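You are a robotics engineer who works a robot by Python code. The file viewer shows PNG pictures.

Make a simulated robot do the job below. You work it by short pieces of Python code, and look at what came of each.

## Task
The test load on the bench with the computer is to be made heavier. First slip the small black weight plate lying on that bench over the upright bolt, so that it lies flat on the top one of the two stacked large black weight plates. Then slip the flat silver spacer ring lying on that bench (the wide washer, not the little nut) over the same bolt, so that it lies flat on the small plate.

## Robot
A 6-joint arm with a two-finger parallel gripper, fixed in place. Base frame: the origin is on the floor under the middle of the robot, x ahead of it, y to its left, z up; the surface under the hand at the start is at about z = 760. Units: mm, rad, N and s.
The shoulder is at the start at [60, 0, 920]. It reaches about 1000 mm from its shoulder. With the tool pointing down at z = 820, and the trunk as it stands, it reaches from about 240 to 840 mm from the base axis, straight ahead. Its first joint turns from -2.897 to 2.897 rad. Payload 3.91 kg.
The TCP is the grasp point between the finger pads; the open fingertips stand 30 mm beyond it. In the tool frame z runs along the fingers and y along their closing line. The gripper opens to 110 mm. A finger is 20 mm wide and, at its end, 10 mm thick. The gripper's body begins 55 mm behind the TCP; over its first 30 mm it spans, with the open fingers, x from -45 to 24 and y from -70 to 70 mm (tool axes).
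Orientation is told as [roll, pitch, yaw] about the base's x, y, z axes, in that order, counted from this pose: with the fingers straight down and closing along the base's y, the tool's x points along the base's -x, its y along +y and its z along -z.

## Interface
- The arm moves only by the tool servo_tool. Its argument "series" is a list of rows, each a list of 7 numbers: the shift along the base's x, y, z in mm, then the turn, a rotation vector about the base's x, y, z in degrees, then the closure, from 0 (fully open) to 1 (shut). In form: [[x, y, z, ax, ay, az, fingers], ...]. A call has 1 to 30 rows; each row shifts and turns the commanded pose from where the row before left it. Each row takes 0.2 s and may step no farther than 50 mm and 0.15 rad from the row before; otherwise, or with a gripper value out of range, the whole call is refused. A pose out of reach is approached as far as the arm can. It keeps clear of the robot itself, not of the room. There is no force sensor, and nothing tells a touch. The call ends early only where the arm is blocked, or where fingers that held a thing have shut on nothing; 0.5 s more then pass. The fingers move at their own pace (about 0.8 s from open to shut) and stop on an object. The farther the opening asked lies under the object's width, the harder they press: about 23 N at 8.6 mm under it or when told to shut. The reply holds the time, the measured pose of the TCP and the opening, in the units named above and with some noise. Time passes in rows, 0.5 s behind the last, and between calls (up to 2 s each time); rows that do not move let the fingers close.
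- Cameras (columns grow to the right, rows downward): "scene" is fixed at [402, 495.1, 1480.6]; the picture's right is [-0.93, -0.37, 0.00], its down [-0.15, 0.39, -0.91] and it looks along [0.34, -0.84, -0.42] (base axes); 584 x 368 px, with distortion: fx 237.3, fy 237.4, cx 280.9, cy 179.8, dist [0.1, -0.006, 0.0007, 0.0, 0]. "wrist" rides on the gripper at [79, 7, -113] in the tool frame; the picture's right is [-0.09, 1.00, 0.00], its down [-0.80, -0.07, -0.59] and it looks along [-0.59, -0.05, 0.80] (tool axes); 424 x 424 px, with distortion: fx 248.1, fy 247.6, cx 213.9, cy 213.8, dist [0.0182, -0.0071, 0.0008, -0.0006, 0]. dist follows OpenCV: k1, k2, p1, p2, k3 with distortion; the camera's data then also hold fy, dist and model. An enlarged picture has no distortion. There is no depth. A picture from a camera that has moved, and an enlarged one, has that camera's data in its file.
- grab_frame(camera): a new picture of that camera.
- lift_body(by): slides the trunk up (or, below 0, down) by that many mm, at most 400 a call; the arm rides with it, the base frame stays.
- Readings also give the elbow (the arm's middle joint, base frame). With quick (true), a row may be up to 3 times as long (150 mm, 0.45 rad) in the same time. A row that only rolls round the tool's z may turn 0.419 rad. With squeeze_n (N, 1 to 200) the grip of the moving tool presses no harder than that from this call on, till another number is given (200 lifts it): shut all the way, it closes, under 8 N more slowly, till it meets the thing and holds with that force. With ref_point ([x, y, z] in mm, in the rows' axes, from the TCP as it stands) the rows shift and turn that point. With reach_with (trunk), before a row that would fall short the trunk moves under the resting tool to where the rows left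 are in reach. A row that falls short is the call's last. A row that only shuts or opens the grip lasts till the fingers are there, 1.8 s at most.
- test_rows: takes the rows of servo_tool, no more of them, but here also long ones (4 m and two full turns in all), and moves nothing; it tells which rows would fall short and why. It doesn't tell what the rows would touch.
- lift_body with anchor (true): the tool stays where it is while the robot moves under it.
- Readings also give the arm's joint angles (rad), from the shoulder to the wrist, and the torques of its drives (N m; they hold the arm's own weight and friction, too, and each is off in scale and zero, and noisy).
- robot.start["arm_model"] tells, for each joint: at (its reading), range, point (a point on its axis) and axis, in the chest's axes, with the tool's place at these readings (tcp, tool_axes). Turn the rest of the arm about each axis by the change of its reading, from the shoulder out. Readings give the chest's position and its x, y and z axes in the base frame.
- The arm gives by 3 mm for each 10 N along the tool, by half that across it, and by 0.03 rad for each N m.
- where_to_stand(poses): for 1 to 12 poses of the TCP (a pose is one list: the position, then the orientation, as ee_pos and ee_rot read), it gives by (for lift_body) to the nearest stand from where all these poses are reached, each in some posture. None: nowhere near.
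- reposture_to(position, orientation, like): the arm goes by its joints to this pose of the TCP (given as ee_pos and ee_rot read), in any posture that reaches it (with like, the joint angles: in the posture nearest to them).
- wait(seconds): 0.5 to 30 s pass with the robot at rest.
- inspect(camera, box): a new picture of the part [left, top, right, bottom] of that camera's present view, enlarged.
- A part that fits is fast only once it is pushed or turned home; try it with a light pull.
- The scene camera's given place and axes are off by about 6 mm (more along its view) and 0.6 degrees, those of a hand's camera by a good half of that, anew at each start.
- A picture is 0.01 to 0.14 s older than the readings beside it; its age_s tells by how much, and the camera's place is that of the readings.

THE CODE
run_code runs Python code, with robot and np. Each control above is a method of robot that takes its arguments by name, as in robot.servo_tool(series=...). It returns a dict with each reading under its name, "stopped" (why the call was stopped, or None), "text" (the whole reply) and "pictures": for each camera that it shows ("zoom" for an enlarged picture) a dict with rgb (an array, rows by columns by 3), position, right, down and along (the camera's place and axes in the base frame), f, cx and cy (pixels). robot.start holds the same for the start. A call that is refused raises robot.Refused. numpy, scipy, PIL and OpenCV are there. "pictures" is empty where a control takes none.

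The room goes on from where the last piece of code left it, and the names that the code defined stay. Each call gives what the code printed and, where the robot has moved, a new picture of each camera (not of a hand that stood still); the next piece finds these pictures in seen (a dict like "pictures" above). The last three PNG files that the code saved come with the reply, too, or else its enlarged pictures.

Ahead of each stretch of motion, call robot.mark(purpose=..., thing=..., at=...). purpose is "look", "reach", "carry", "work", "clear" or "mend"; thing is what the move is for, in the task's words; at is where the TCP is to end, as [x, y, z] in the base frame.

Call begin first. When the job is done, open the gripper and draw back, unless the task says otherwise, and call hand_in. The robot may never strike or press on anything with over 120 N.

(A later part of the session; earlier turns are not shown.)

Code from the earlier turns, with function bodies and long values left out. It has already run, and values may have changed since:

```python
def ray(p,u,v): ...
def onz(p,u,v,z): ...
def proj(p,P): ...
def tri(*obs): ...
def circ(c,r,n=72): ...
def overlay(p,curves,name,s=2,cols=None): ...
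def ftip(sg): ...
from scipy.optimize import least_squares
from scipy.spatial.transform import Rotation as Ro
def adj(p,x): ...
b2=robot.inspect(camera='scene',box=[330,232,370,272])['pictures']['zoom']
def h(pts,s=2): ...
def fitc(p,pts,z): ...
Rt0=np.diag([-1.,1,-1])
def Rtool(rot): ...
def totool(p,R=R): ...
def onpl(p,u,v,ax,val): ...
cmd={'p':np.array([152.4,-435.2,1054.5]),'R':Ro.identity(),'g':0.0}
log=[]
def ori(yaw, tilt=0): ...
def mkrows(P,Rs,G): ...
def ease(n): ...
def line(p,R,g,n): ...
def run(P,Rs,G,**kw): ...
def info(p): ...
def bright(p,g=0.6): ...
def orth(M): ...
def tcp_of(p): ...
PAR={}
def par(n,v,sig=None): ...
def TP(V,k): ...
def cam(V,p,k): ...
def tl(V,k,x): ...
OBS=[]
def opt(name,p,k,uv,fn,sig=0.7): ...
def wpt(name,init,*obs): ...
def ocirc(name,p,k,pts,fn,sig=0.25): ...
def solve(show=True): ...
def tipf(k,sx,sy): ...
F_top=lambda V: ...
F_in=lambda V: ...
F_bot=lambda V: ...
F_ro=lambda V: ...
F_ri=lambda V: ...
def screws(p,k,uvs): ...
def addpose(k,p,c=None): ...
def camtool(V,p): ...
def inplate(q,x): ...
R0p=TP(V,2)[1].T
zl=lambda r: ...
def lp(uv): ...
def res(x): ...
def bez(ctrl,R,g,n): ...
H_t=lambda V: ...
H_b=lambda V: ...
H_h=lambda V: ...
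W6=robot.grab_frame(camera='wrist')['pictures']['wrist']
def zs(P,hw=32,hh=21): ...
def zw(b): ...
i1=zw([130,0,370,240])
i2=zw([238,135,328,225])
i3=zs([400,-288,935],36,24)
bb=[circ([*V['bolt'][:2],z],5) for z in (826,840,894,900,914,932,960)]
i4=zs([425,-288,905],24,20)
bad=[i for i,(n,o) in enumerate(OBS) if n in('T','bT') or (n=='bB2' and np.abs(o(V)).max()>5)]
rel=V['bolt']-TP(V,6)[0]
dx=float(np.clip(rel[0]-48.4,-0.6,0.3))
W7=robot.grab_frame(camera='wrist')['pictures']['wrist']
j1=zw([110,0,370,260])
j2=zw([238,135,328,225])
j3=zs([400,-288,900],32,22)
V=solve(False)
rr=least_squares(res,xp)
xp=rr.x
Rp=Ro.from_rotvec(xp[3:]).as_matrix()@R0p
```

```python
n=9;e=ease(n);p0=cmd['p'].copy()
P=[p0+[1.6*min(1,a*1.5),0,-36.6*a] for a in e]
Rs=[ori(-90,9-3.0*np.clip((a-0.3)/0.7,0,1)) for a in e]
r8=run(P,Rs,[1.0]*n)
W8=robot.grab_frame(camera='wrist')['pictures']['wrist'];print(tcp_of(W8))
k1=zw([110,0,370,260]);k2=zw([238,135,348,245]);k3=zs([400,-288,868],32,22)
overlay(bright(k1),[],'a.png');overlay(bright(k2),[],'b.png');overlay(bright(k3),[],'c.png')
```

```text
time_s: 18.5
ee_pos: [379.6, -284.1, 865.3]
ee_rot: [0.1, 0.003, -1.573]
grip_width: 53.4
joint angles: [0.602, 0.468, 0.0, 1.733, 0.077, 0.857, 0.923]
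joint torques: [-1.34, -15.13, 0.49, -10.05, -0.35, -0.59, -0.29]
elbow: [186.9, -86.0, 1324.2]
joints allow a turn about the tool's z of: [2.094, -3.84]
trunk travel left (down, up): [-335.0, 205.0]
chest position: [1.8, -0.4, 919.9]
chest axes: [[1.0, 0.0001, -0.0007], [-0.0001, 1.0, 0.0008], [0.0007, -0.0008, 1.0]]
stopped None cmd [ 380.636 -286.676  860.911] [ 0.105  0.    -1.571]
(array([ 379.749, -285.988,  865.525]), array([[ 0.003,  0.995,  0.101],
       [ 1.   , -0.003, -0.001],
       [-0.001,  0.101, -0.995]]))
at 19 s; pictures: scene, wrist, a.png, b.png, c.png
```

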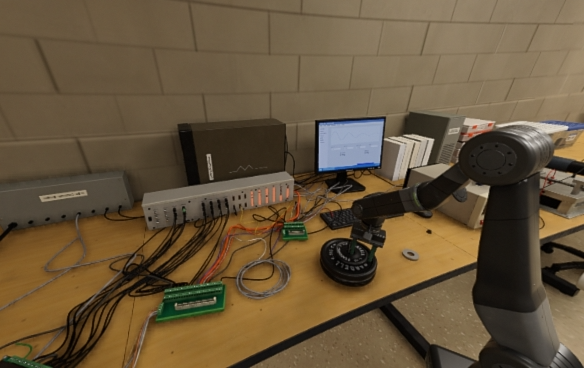

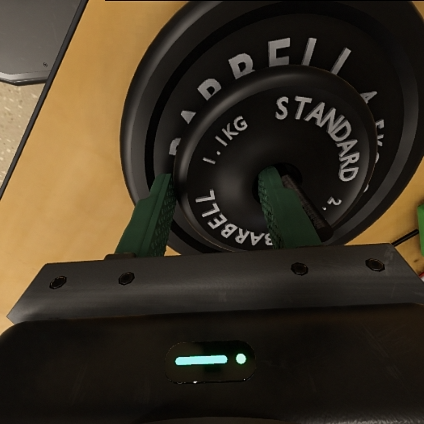

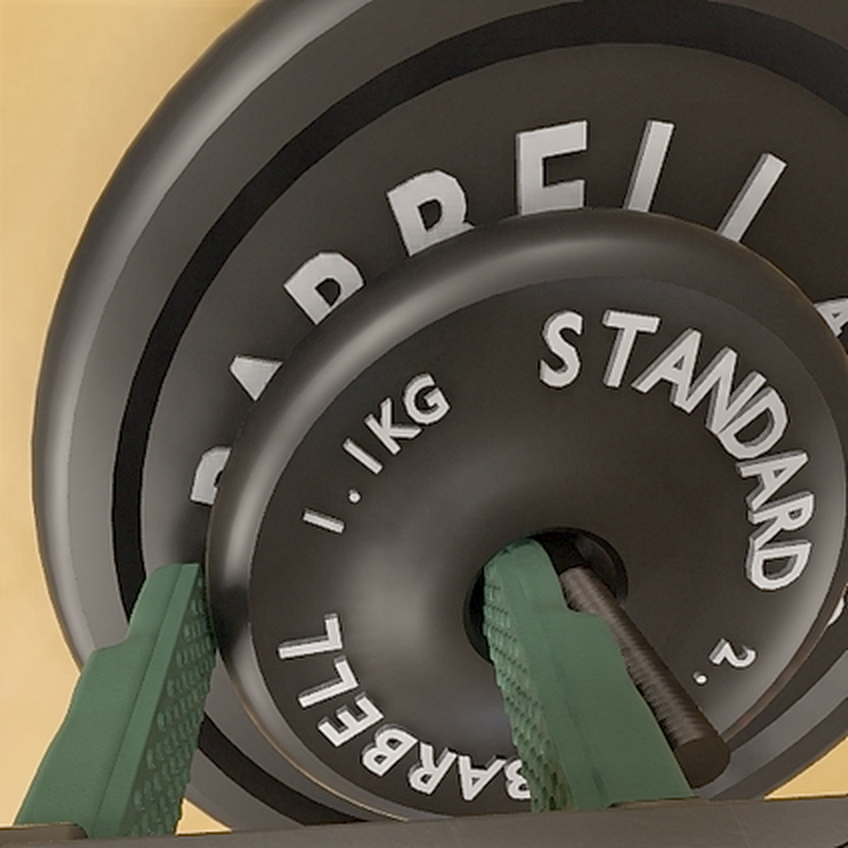

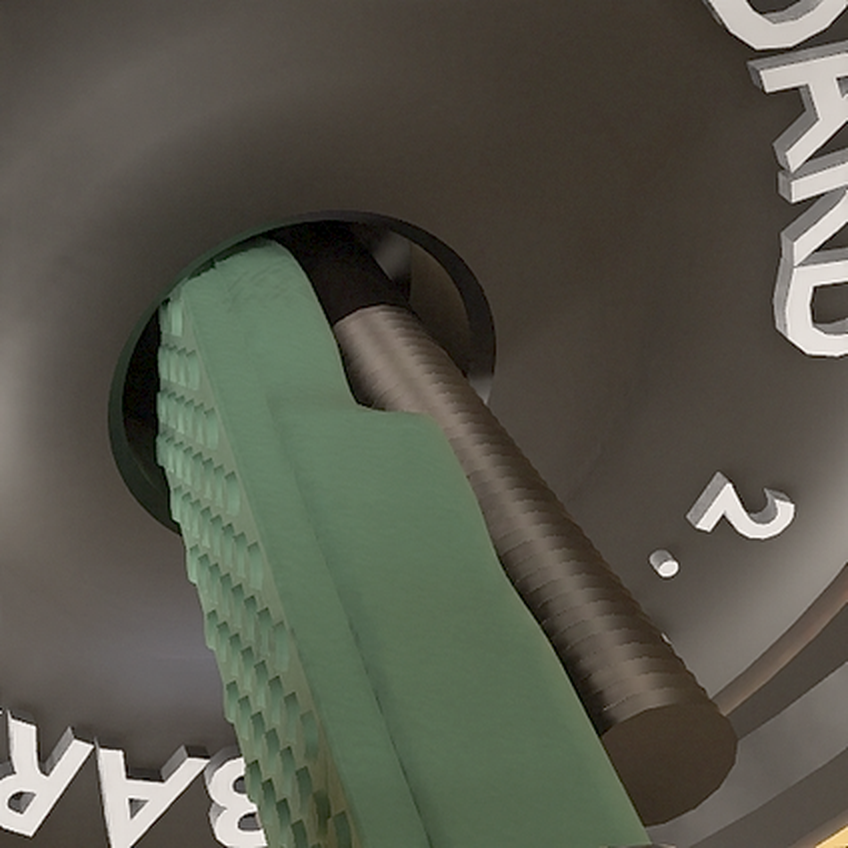

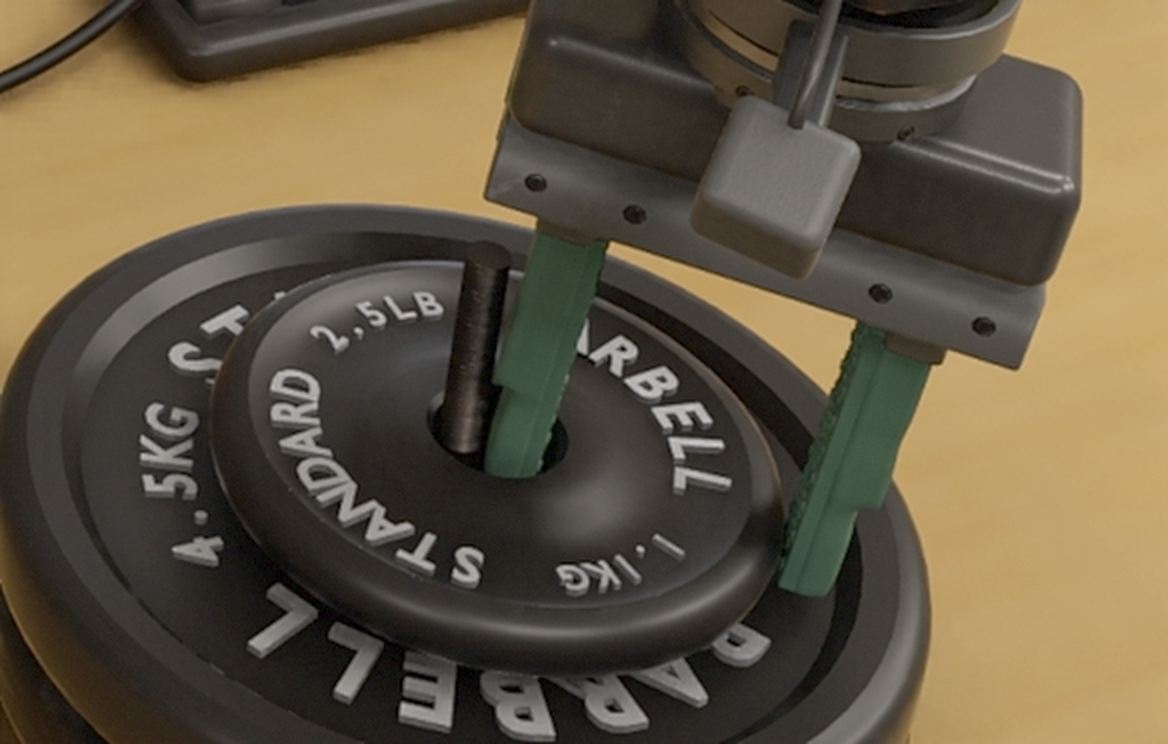

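```python
addpose(8,W8)
screws(k3,8,[(536,182),(634,213),(881,293),(984,326)])
wpt('bB1',None,(k1,8,(192,499)));wpt('bE1',None,(k1,8,(518,132)));wpt('bL2',None,(k1,8,(777,157)))
ocirc('btop8',k2,8,h([(604,735),(635,712),(675,704),(712,711),(733,733),(737,755),(725,787),(695,812),(655,824)]),lambda V:(V['bolt'],V['br'][0]),.15)
wpt('bolt',None,(k3,'s',(488,254)))
V=solve(False);print([(n,round(float(np.abs(o(V)).max()),1)) for n,o in OBS[-9:]])
print(V['bolt'],V['hubt'],V['hubb'],V['bB1'],TP(V,8),V['bolt']-TP(V,8)[0])
print([tl(V,8,xp[:3]+Rp@np.array(a)) for a in ([14.25,0,14.2],[0,0,0],[-19,0,0],[-58,0,0],[58,0,0])],tl(V,8,[0,-36,30]))
```

```text
[('scrS8', 0.5), ('scrS8', 0.8), ('scrS8', 0.9), ('scrS8', 0.5), ('bB1', 0.6), ('bE1', 0.8), ('bL2', 0.4), ('btop8', 1.9), ('bolt', 0.5)]
[ 427.547 -287.647  894.33 ] [829.639  26.126] [824.167  30.06 ] [ 355.872 -266.038  826.629] (array([ 380.246, -286.089,  865.009]), array([[ 0.003,  0.995,  0.102],
       [ 1.   , -0.003, -0.002],
       [-0.002,  0.102, -0.995]])) [47.301 -1.559 29.321]
[array([ 434.044, -286.612,  847.04 ]), array([ 419.965, -286.408,  832.672]), array([ 400.97 , -286.074,  832.446]), array([ 361.978, -285.388,  831.984]), array([ 477.952, -287.428,  833.36 ])] [ 347.501 -286.069  831.487]
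at 19 s; pictures: none, as the robot has not moved
```

```python
robot.mark(purpose='clear',thing='small black weight plate',at=[378,-287,940])
g=1-57.2/110
p=cmd['p']+[-0.9,0,2.5]
r9=run([p,p],[cmd['R']]*2,[1.0,g])
W9=robot.grab_frame(camera='wrist')['pictures']['wrist'];print(tcp_of(W9))
l1=zw([110,0,370,260]);l2=zw([238,135,348,245]);l3=zs([400,-288,868],32,22)
overlay(bright(l1),[],'a.png');overlay(bright(l2),[],'b.png');overlay(bright(l3),[],'c.png')
```

```text
time_s: 19.5
ee_pos: [378.6, -286.2, 864.1]
ee_rot: [0.1, 0.003, -1.573]
grip_width: 57.5
joint angles: [0.604, 0.469, 0.0, 1.737, 0.077, 0.855, 0.923]
joint torques: [-1.57, -15.93, 0.42, -10.11, -0.25, -0.28, -0.31]
elbow: [186.9, -86.0, 1324.2]
joints allow a turn about the tool's z of: [2.094, -3.84]
trunk travel left (down, up): [-335.0, 205.0]
chest position: [1.5, -0.5, 919.6]
chest axes: [[1.0, 0.0, -0.0005], [0.0, 1.0, 0.0009], [0.0005, -0.0009, 1.0]]
stopped None cmd [ 379.736 -286.676  863.411] [ 0.105  0.    -1.571]
(array([ 379.366, -286.394,  863.986]), array([[ 0.002,  0.995,  0.1  ],
       [ 1.   , -0.002,  0.001],
       [ 0.001,  0.1  , -0.995]]))
at 20 s; pictures: scene, wrist, a.png, b.png, c.png
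```

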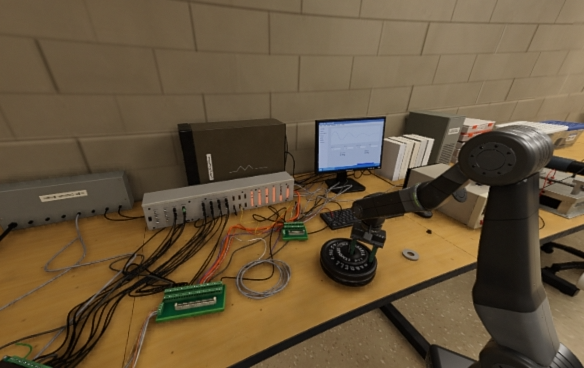

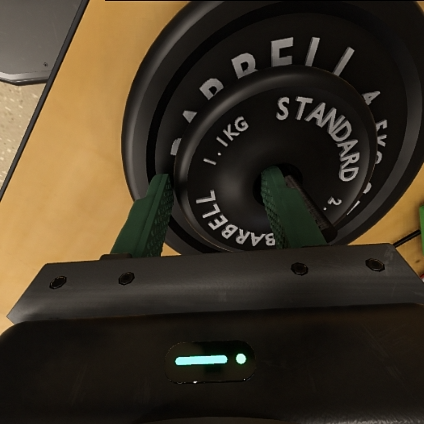

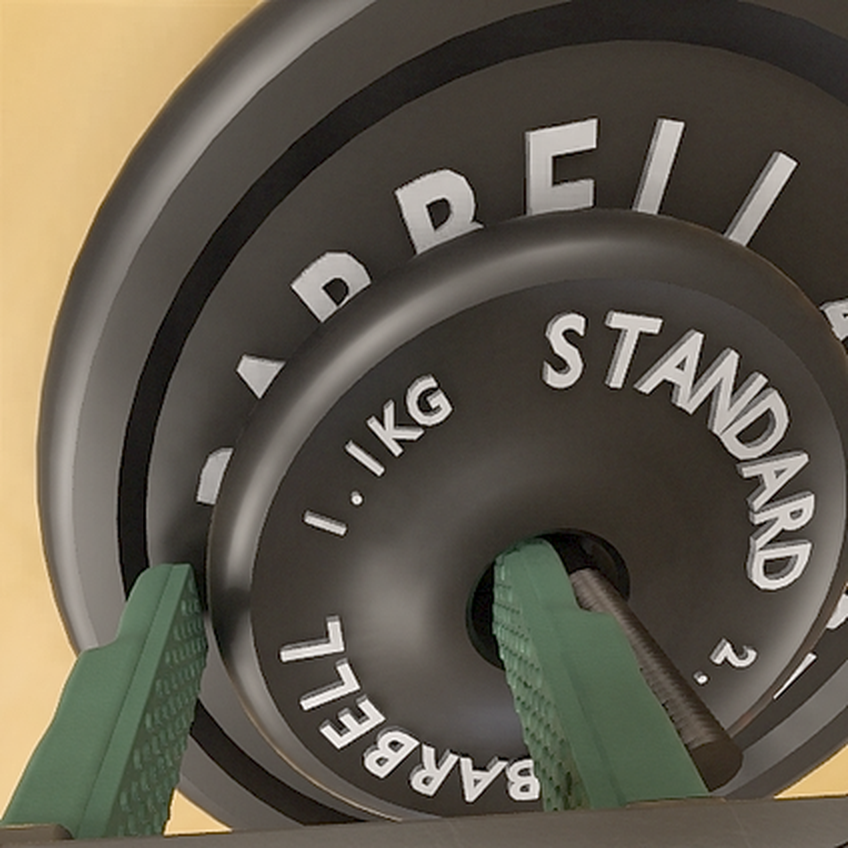

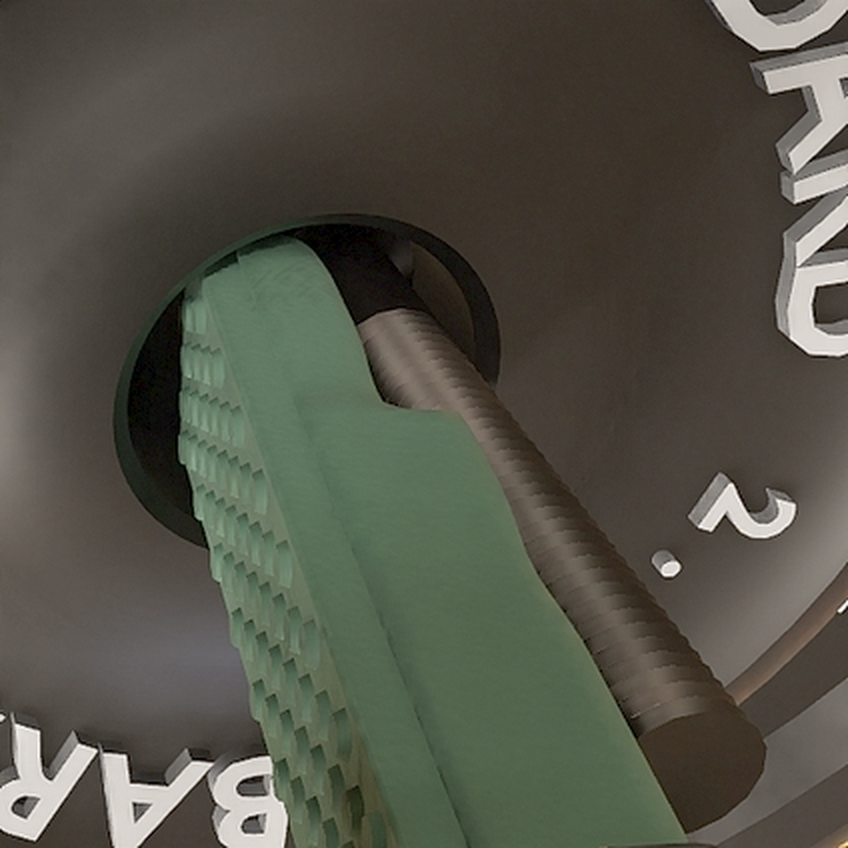

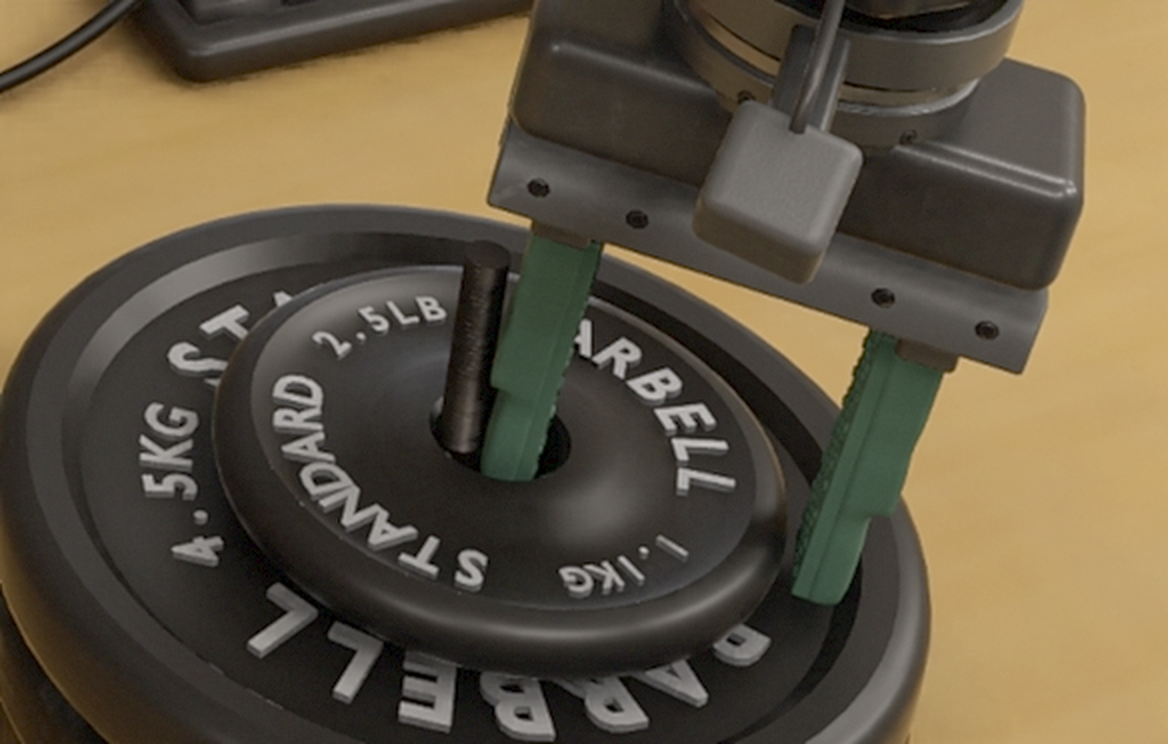

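```python
p0=cmd['p'].copy();e=ease(5)
P=[p0+[-0.8*min(1,a*6),0,28*a] for a in e]
r10=run(P,[cmd['R']]*5,[g]*5)
W10=robot.grab_frame(camera='wrist')['pictures']['wrist'];print(tcp_of(W10))
m1=zw([110,0,370,260]);m2=zw([225,105,315,195]);m3=zs([410,-288,868],32,22)
overlay(bright(m1),[],'a.png');overlay(bright(m2),[],'b.png');overlay(bright(m3),[],'c.png')
```

```text
time_s: 21.6
ee_pos: [379.1, -284.3, 891.7]
ee_rot: [0.1, 0.003, -1.573]
grip_width: 57.5
joint angles: [0.607, 0.421, 0.0, 1.707, 0.073, 0.932, 0.925]
joint torques: [-2.02, -14.17, 0.31, -9.86, -0.41, -0.09, -0.27]
elbow: [167.1, -74.9, 1332.1]
joints allow a turn about the tool's z of: [2.094, -3.84]
trunk travel left (down, up): [-335.0, 205.0]
chest position: [1.6, -0.5, 919.6]
chest axes: [[1.0, 0.0, -0.0005], [0.0, 1.0, 0.0008], [0.0005, -0.0008, 1.0]]
stopped None cmd [ 378.936 -286.676  891.411] [ 0.105  0.    -1.571]
(array([ 377.879, -287.222,  891.65 ]), array([[ 0.002,  0.995,  0.101],
       [ 1.   , -0.002, -0.001],
       [-0.001,  0.101, -0.995]]))
at 22 s; pictures: scene, wrist, a.png, b.png, c.png
```

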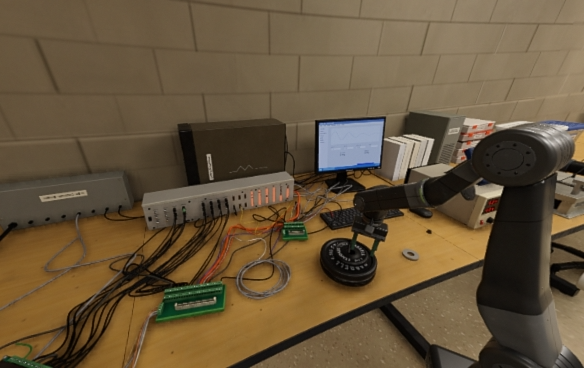

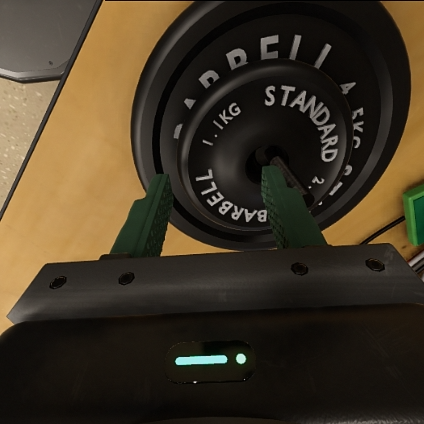

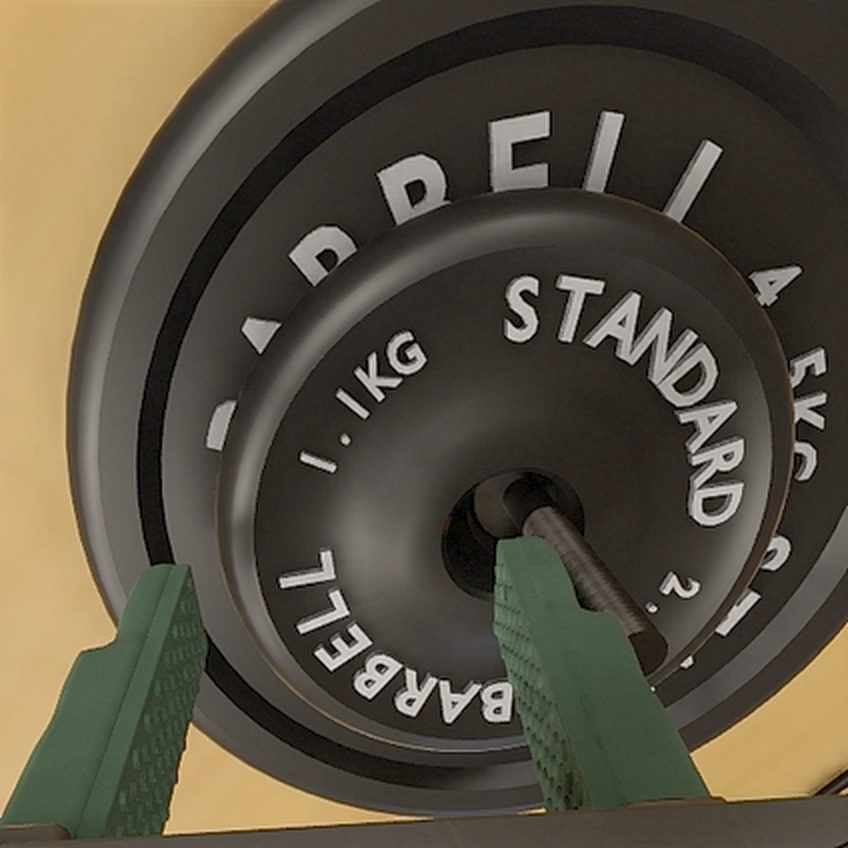

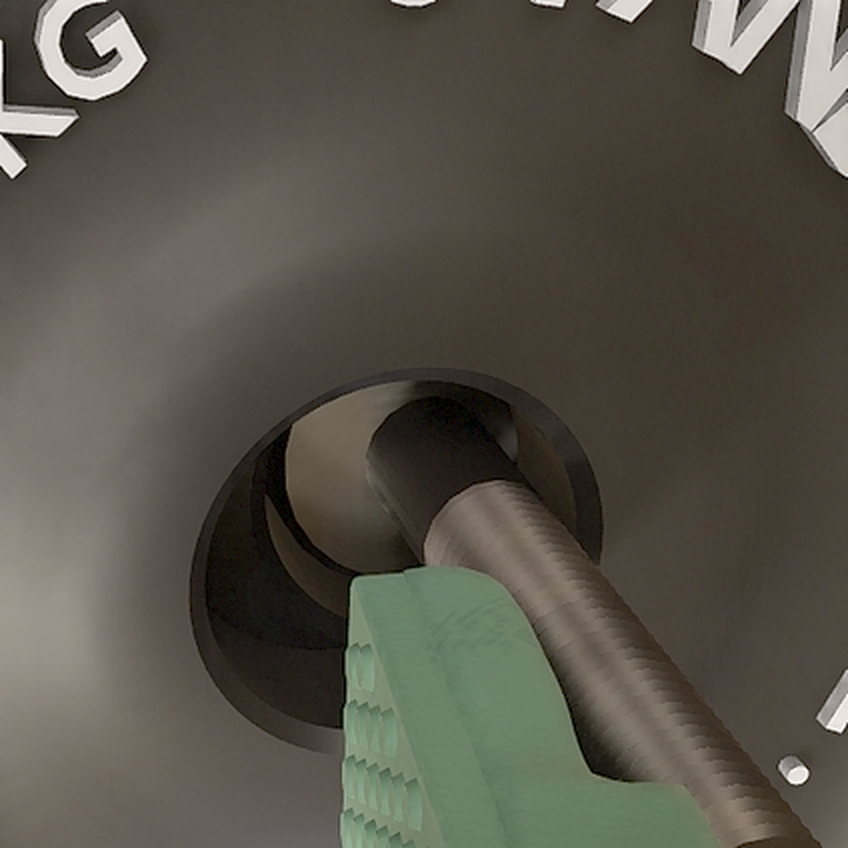

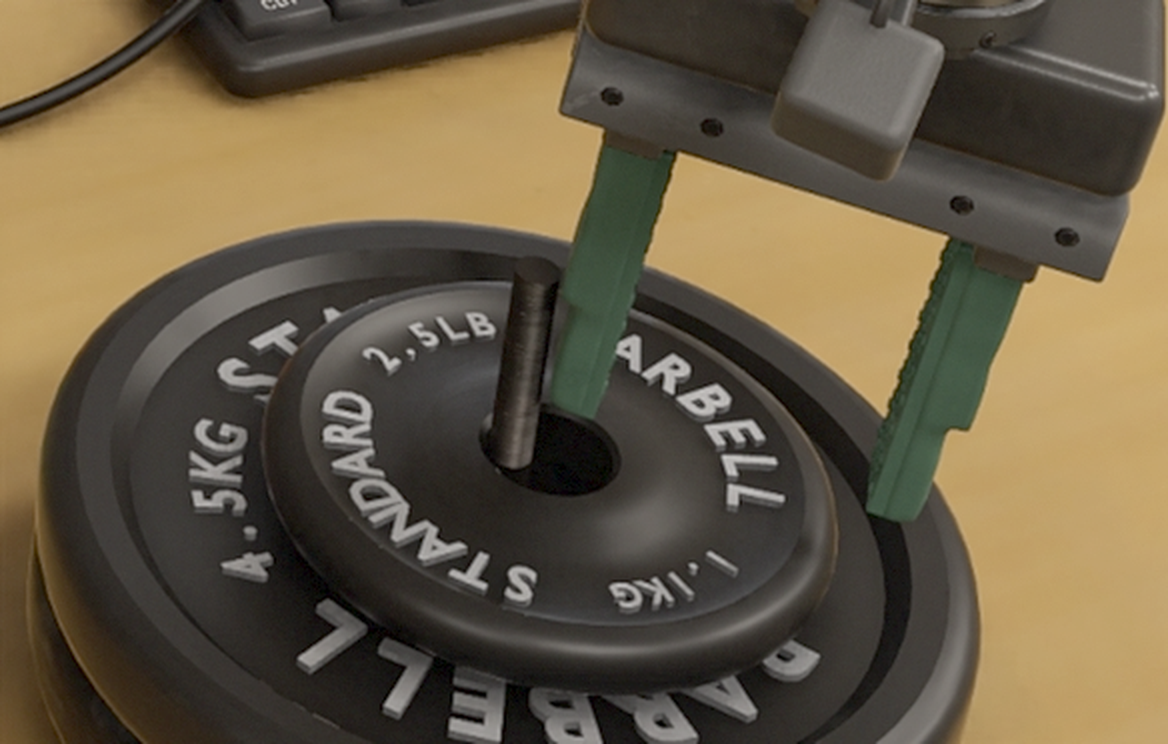

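```python
addpose(10,W10,log[-1][0])
screws(m3,10,[(612,96),(712,127),(962,204),(1067,237)])
wpt('bB1',None,(m1,10,(206,446)));wpt('bE1',None,(m1,10,(491,121)));wpt('bL2',None,(m1,10,(715,145)))
par('sp',[419,-286,847])
ocirc('sp10',m2,10,h([(440,368),(340,386),(250,450),(203,530),(190,595),(210,675),(265,732),(335,754),(603,525),(585,450),(520,387)]),lambda V:(V['sp'],V['ht'][1]))
ocirc('spS',m3,'s',h([(480,432),(495,468),(530,490),(565,496),(605,485),(622,460),(600,425)]),lambda V:(V['sp'],V['ht'][1]),.6)
wpt('one2',[378,-266,846],(m1,10,(317,463)),(m3,'s',(723,566)))
V=solve(False);print(V['sp'],V['one2'],V['one'],V['ht'],V['bolt'],V['hubt'],V['rc'],V['rr'],V['rb'],TP(V,10)[0])
tgt=np.array([V['rc'][0],V['rc'][1]-0.5,793.3])
robot.mark(purpose='reach',thing='flat silver spacer ring',at=[float(a) for a in tgt])
P,Rs,G=bez([[300,-320,915],[tgt[0],tgt[1],920],[tgt[0],tgt[1],860],tgt],ori(-90,0),1-80/110,17)
G[:3]=[g]*3
Rs=[ori(-90,6*(1-min(1,a*1.25))) for a in ease(17)]
print(np.array(P))
```

```text
[ 419.179 -286.777  846.979] [ 378.896 -266.39   843.586] [   8.683 -537.479  775.032] [777.103  15.706] [ 427.562 -287.621  894.37 ] [829.674  26.127] [ 192.045 -466.212  771.848] [30.019 13.425] [761.084] [ 378.172 -287.181  891.573]
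[[ 376.01  -287.962  892.271]
 [ 367.862 -292.04   894.525]
 [ 355.551 -299.388  897.548]
 [ 340.133 -310.227  900.702]
 [ 322.528 -324.385  903.427]
 [ 303.504 -341.411  905.222]
 [ 283.728 -360.686  905.591]
 [ 263.822 -381.48   903.975]
 [ 244.437 -402.927  899.652]
 [ 226.388 -423.894  891.623]
 [ 210.933 -442.623  878.618]
 [ 199.963 -456.402  860.236]
 [ 194.416 -463.573  839.463]
 [ 192.516 -466.081  820.634]
 [ 192.092 -466.649  805.997]
 [ 192.046 -466.711  796.61 ]
 [ 192.045 -466.712  793.3  ]]
at 22 s; pictures: none, as the robot has not moved
```

```python
r11=run(P,Rs,G)
W11=robot.grab_frame(camera='wrist')['pictures']['wrist'];print(tcp_of(W11))
n1=zw([120,90,320,290]);n3=zs([192,-466,800],32,22)
overlay(bright(n1,.8),[],'a.png');overlay(bright(n3),[],'c.png')
```

```text
time_s: 26.0
ee_pos: [192.0, -467.3, 794.6]
ee_rot: [0.005, -0.003, -1.57]
grip_width: 79.6
joint angles: [1.159, 0.714, 0.0, 1.588, 0.002, 0.836, 0.408]
joint torques: [-1.35, -19.63, 0.48, -9.17, -0.42, 0.32, -0.25]
elbow: [156.5, -222.6, 1278.3]
joints allow a turn about the tool's z of: [2.618, -3.316]
trunk travel left (down, up): [-335.0, 205.0]
chest position: [0.2, -1.9, 918.3]
chest axes: [[1.0, 0.0, -0.0001], [0.0, 1.0, 0.0017], [0.0001, -0.0017, 1.0]]
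stopped None cmd [ 192.045 -466.712  793.3  ] [ 0.     0.    -1.571]
(array([ 192.943, -467.951,  793.743]), array([[-0.001,  1.   ,  0.004],
       [ 1.   ,  0.001, -0.002],
       [-0.002,  0.004, -1.   ]]))
at 26 s; pictures: scene, wrist, a.png, c.png
```

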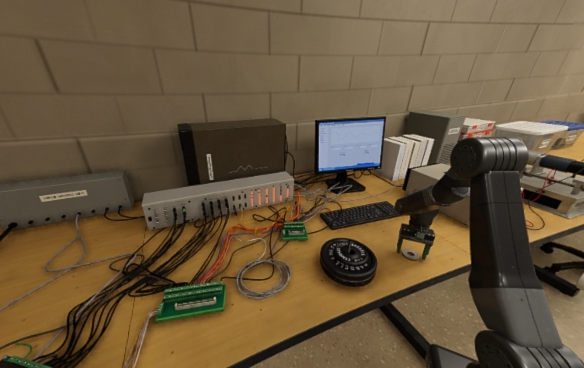

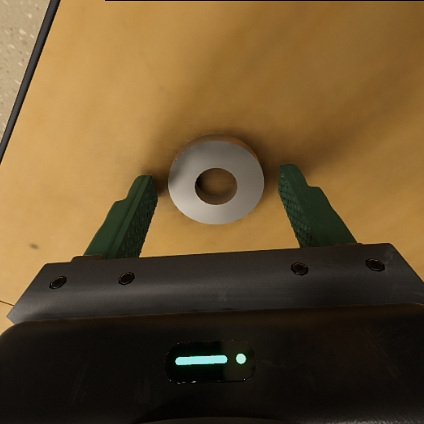

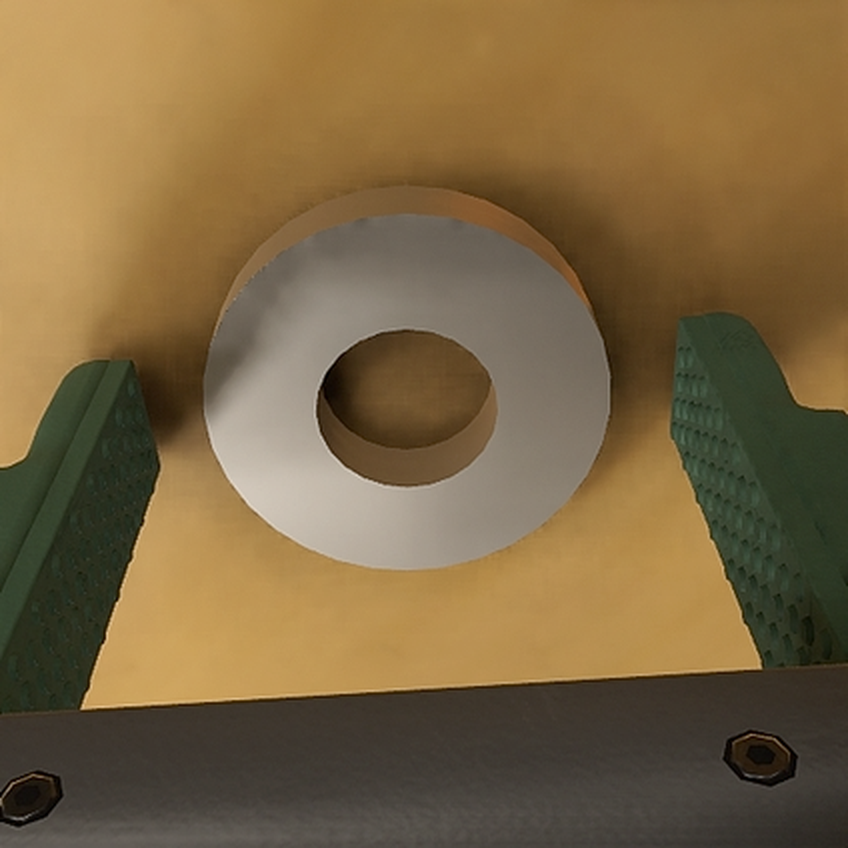

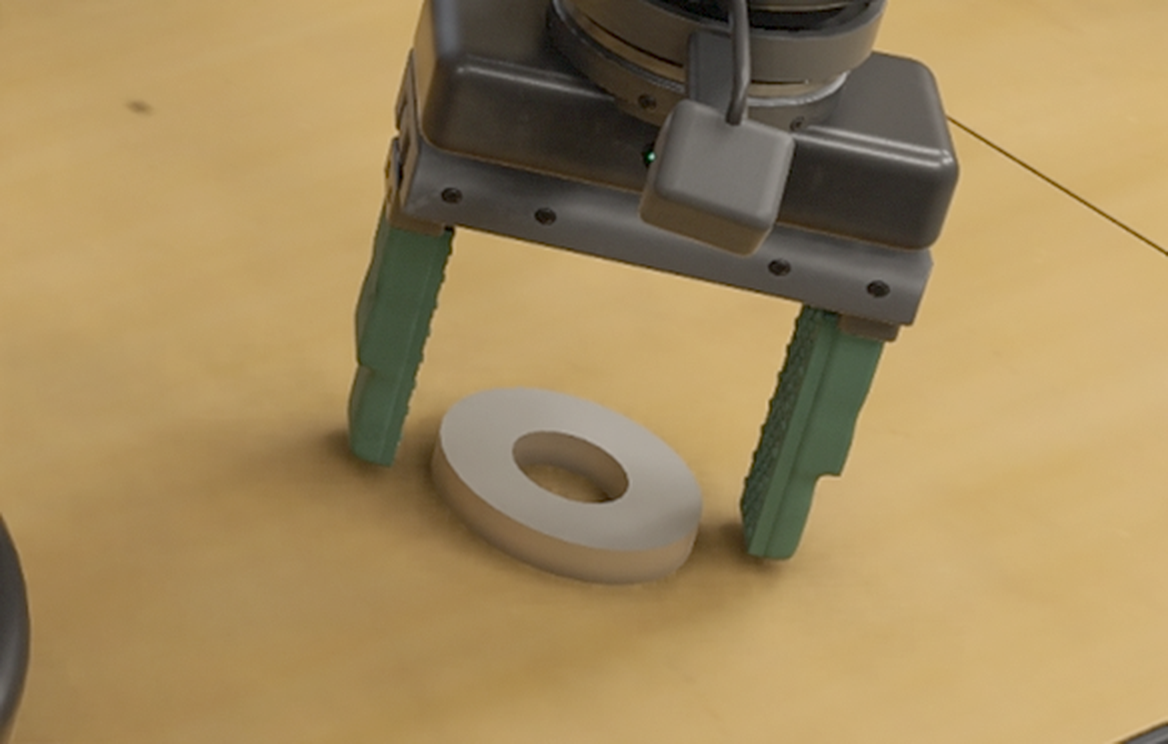

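```python
addpose(11,W11,log[-1][0])
screws(n3,11,[(452,195),(545,215),(780,267),(878,289)])
ocirc('ro11',n1,11,h([(203,392),(410,213),(611,390),(408,570),(270,262),(550,517)]),F_ro);ocirc('ri11',n1,11,h([(317,408),(408,330),(497,408),(407,487)]),F_ri)
ocirc('rb11',n1,11,h([(408,184),(310,209),(505,210)]),lambda V:([*V['rc'][:2],V['rb'][0]],V['rr'][0]))
V=solve(False);t,R=TP(V,11);rin=R.T@(V['rc']-t);print(V['rc'],V['rb'],t,rin,V['sp'],V['bolt'])
assert abs(rin[0])<3
r12=run([cmd['p']],[cmd['R']],[1.0])
assert 55<r12['grip_width']<62
robot.mark(purpose='carry',thing='flat silver spacer ring',at=[423.5,-287.5,879])
pl=bez([[192,-467,930],[300,-380,970],[424,-287.8,975],[424,-287.8,937]],ori(-90,0),1.0,18)
print(np.array(pl[0]))
r13=run(*pl)
W13=robot.grab_frame(camera='wrist')['pictures']['wrist'];print(tcp_of(W13))
o1=zw([120,90,320,290]);o2=zw([110,0,370,260]);o3=zs([424,-288,920],36,25)
overlay(bright(o1,.7),[],'a.png');overlay(bright(o2),[],'b.png');overlay(bright(o3),[],'c.png')
```

```text
[ 192.087 -466.239  771.668] [760.816] [ 191.989 -467.369  794.116] [ 1.189 -0.001 22.445] [ 419.304 -286.786  846.864] [ 427.697 -287.632  894.271]
time_s: 27.3
ee_pos: [192.3, -467.2, 793.4]
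ee_rot: [0.001, 0.001, -1.568]
grip_width: 59.0
joint angles: [1.161, 0.714, 0.0, 1.587, 0.003, 0.84, 0.405]
joint torques: [-1.43, -18.99, 0.3, -7.8, -0.45, 0.42, -0.2]
elbow: [156.5, -222.6, 1278.3]
joints allow a turn about the tool's z of: [2.618, -3.316]
trunk travel left (down, up): [-335.0, 205.0]
chest position: [0.2, -1.9, 918.4]
chest axes: [[1.0, 0.0, -0.0001], [0.0, 1.0, 0.0016], [0.0001, -0.0016, 1.0]]
stopped None cmd [ 192.045 -466.712  793.3  ] [ 0.     0.    -1.571]
[[ 192.071 -466.697  796.765]
 [ 192.44  -466.418  806.615]
 [ 193.975 -465.214  821.944]
 [ 197.906 -462.103  841.552]
 [ 205.612 -456.     863.688]
 [ 218.023 -446.195  886.069]
 [ 235.062 -432.79   906.525]
 [ 255.753 -416.592  923.747]
 [ 278.806 -398.641  937.351]
 [ 303.007 -379.898  947.462]
 [ 327.306 -361.181  954.373]
 [ 350.781 -343.193  958.372]
 [ 372.584 -326.575  959.682]
 [ 391.876 -311.948  958.429]
 [ 407.737 -299.984  954.609]
 [ 418.898 -291.609  948.136]
 [ 423.599 -288.099  940.416]
 [ 424.    -287.8    937.   ]]
time_s: 31.8
ee_pos: [424.4, -286.0, 938.5]
ee_rot: [0.0, 0.001, -1.569]
grip_width: 59.0
joint angles: [0.524, 0.456, 0.0, 1.508, 0.0, 1.176, 1.045]
joint torques: [-1.54, -16.8, 0.22, -11.84, -0.55, 0.08, -0.25]
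elbow: [184.8, -72.3, 1330.3]
joints allow a turn about the tool's z of: [1.92, -4.014]
trunk travel left (down, up): [-335.0, 205.0]
chest position: [1.3, 0.8, 918.7]
chest axes: [[1.0, 0.0, -0.0007], [0.0, 1.0, 0.0008], [0.0007, -0.0008, 1.0]]
stopped None cmd [ 424.  -287.8  937. ] [ 0.     0.    -1.571]
(array([ 423.398, -287.543,  938.113]), array([[ 0.001,  1.   , -0.001],
       [ 1.   , -0.001, -0.001],
       [-0.001, -0.001, -1.   ]]))
at 32 s; pictures: scene, wrist, a.png, b.png, c.png
```

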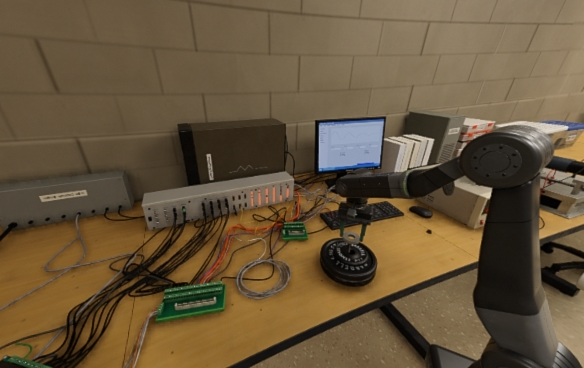

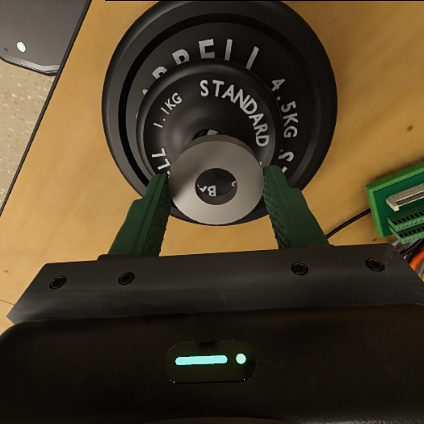

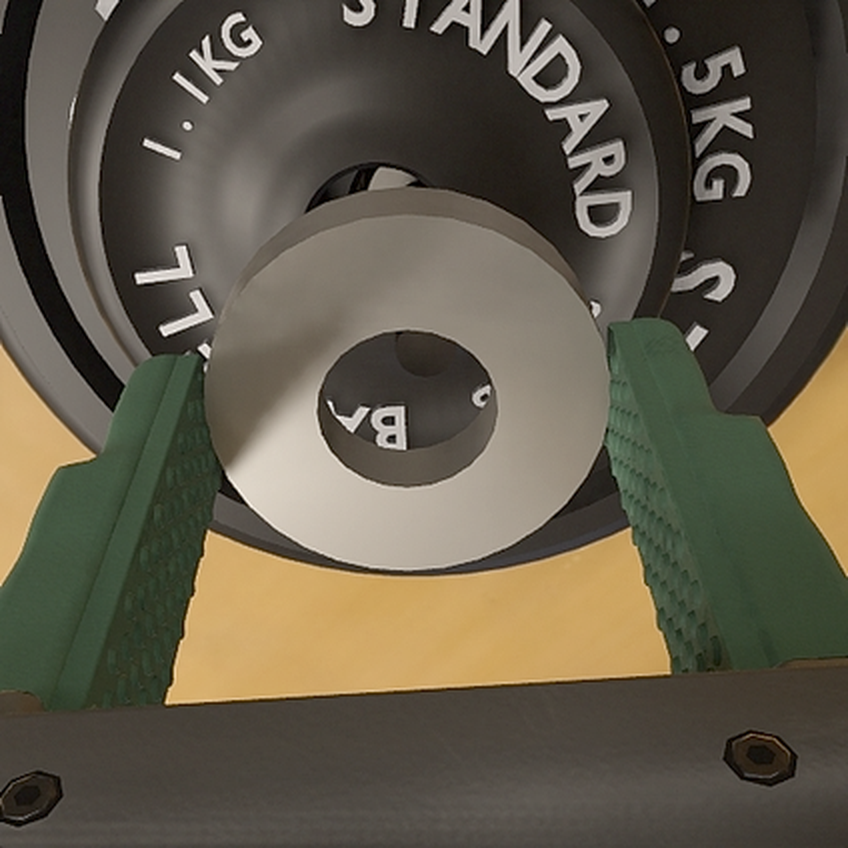

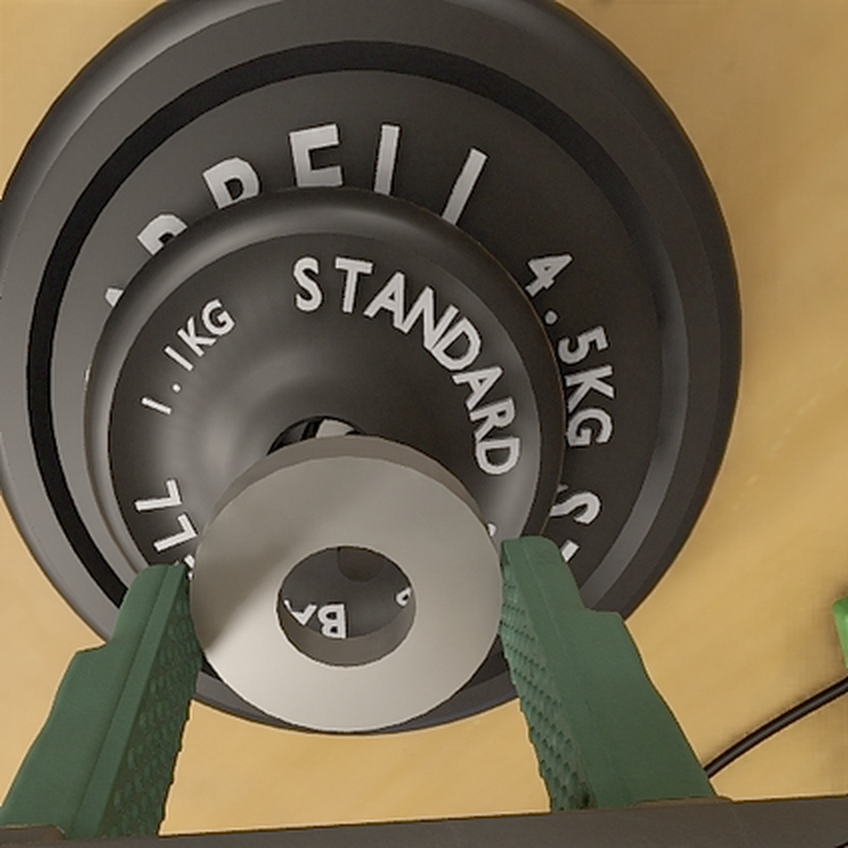

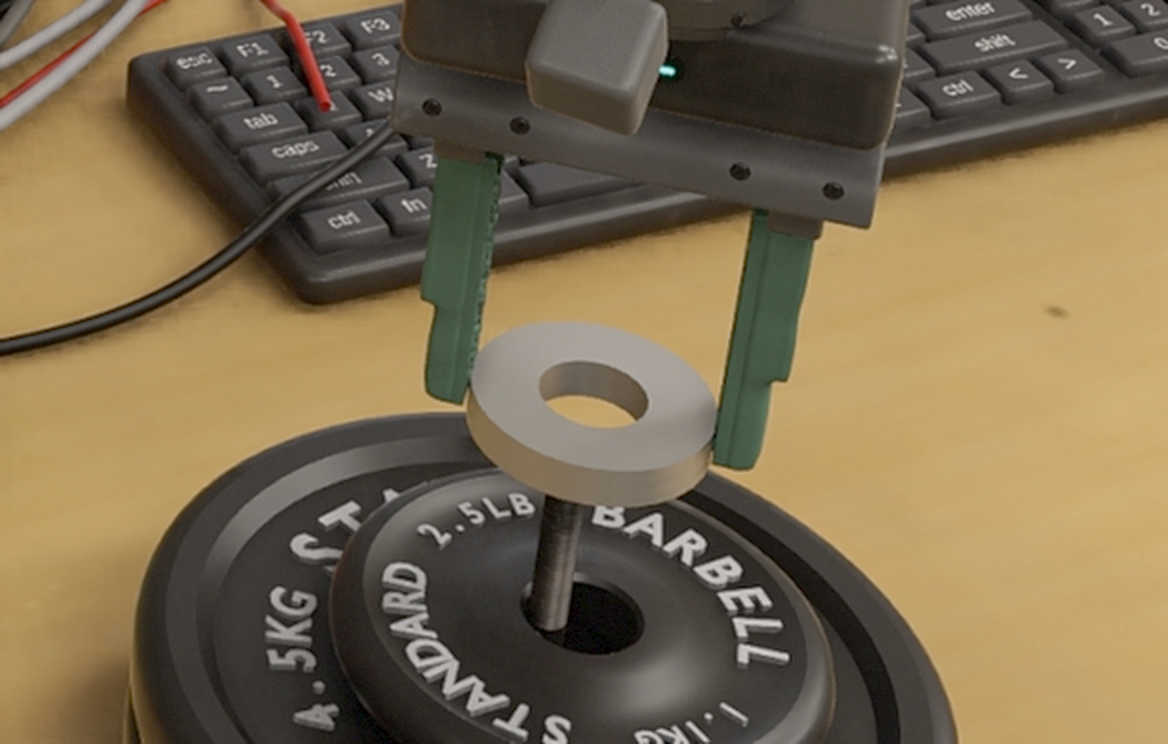

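```python
addpose(13,W13,log[-1][0])
screws(o3,13,[(432,106),(520,125),(740,171),(833,191)])
wpt('bE1',None,(o2,13,(289,135)));wpt('bL2',None,(o2,13,(481,151)));wpt('bdot',None,(o2,13,(550,317)));wpt('one2',None,(o1,13,(162,149)))
ocirc('btop13',o1,13,h([(397,345),(404,364),(430,377),(455,367)]),lambda V:(V['bolt'],V['br'][0]),.3)
V=solve(False);t,R=TP(V,13);rb=t+R@(rin+[0,0,10.8]);print(t,'ring bottom',rb,'bolt',V['bolt'],'plate',V['sp'],[(n,round(float(np.abs(o(V)).max()),1)) for n,o in OBS[-9:]])
goal=np.r_[V['bolt'][:2]*0.42+V['sp'][:2]*0.58,V['sp'][2]-0.3];d=goal-rb;print(d)
assert np.linalg.norm((V['bolt']-rb)[:2])<6 and np.linalg.norm(d[:2])<3
r14=run(*line(cmd['p']+d,cmd['R'],1.0,10))
W14=robot.grab_frame(camera='wrist')['pictures']['wrist'];print(tcp_of(W14))
q1=zw([120,90,320,290]);q3=zs([424,-288,875],32,23)
overlay(bright(q1,.7),[],'a.png');overlay(bright(q3),[],'c.png')
```

```text
[ 424.269 -287.601  938.403] ring bottom [ 424.207 -286.434  905.156] bolt [ 427.565 -287.696  894.12 ] plate [ 419.08  -286.758  846.852] [('scrS13', 0.6), ('scrS13', 0.3), ('scrS13', 0.4), ('scrS13', 0.3), ('bE1', 1.4), ('bL2', 1.0), ('bdot', 1.5), ('one2', 0.7), ('btop13', 1.7)]
[ -1.563  -0.719 -58.605]
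time_s: 34.0
ee_pos: [421.8, -287.5, 880.8]
ee_rot: [0.002, 0.001, -1.569]
grip_width: 59.0
joint angles: [0.529, 0.532, 0.0, 1.585, 0.0, 1.025, 1.042]
joint torques: [-0.92, -13.43, 0.48, -7.13, -0.24, 0.0, -0.27]
elbow: [209.8, -88.0, 1317.8]
joints allow a turn about the tool's z of: [1.92, -4.014]
trunk travel left (down, up): [-335.0, 205.0]
chest position: [1.1, 0.9, 918.9]
chest axes: [[1.0, 0.0001, -0.0005], [-0.0001, 1.0, 0.0006], [0.0005, -0.0006, 1.0]]
stopped None cmd [ 422.437 -288.519  878.395] [ 0.     0.    -1.571]
(array([ 422.31 , -287.68 ,  880.556]), array([[-0.001,  1.   , -0.   ],
       [ 1.   ,  0.001, -0.001],
       [-0.001, -0.   , -1.   ]]))
at 34 s; pictures: scene, wrist, a.png, c.png
```

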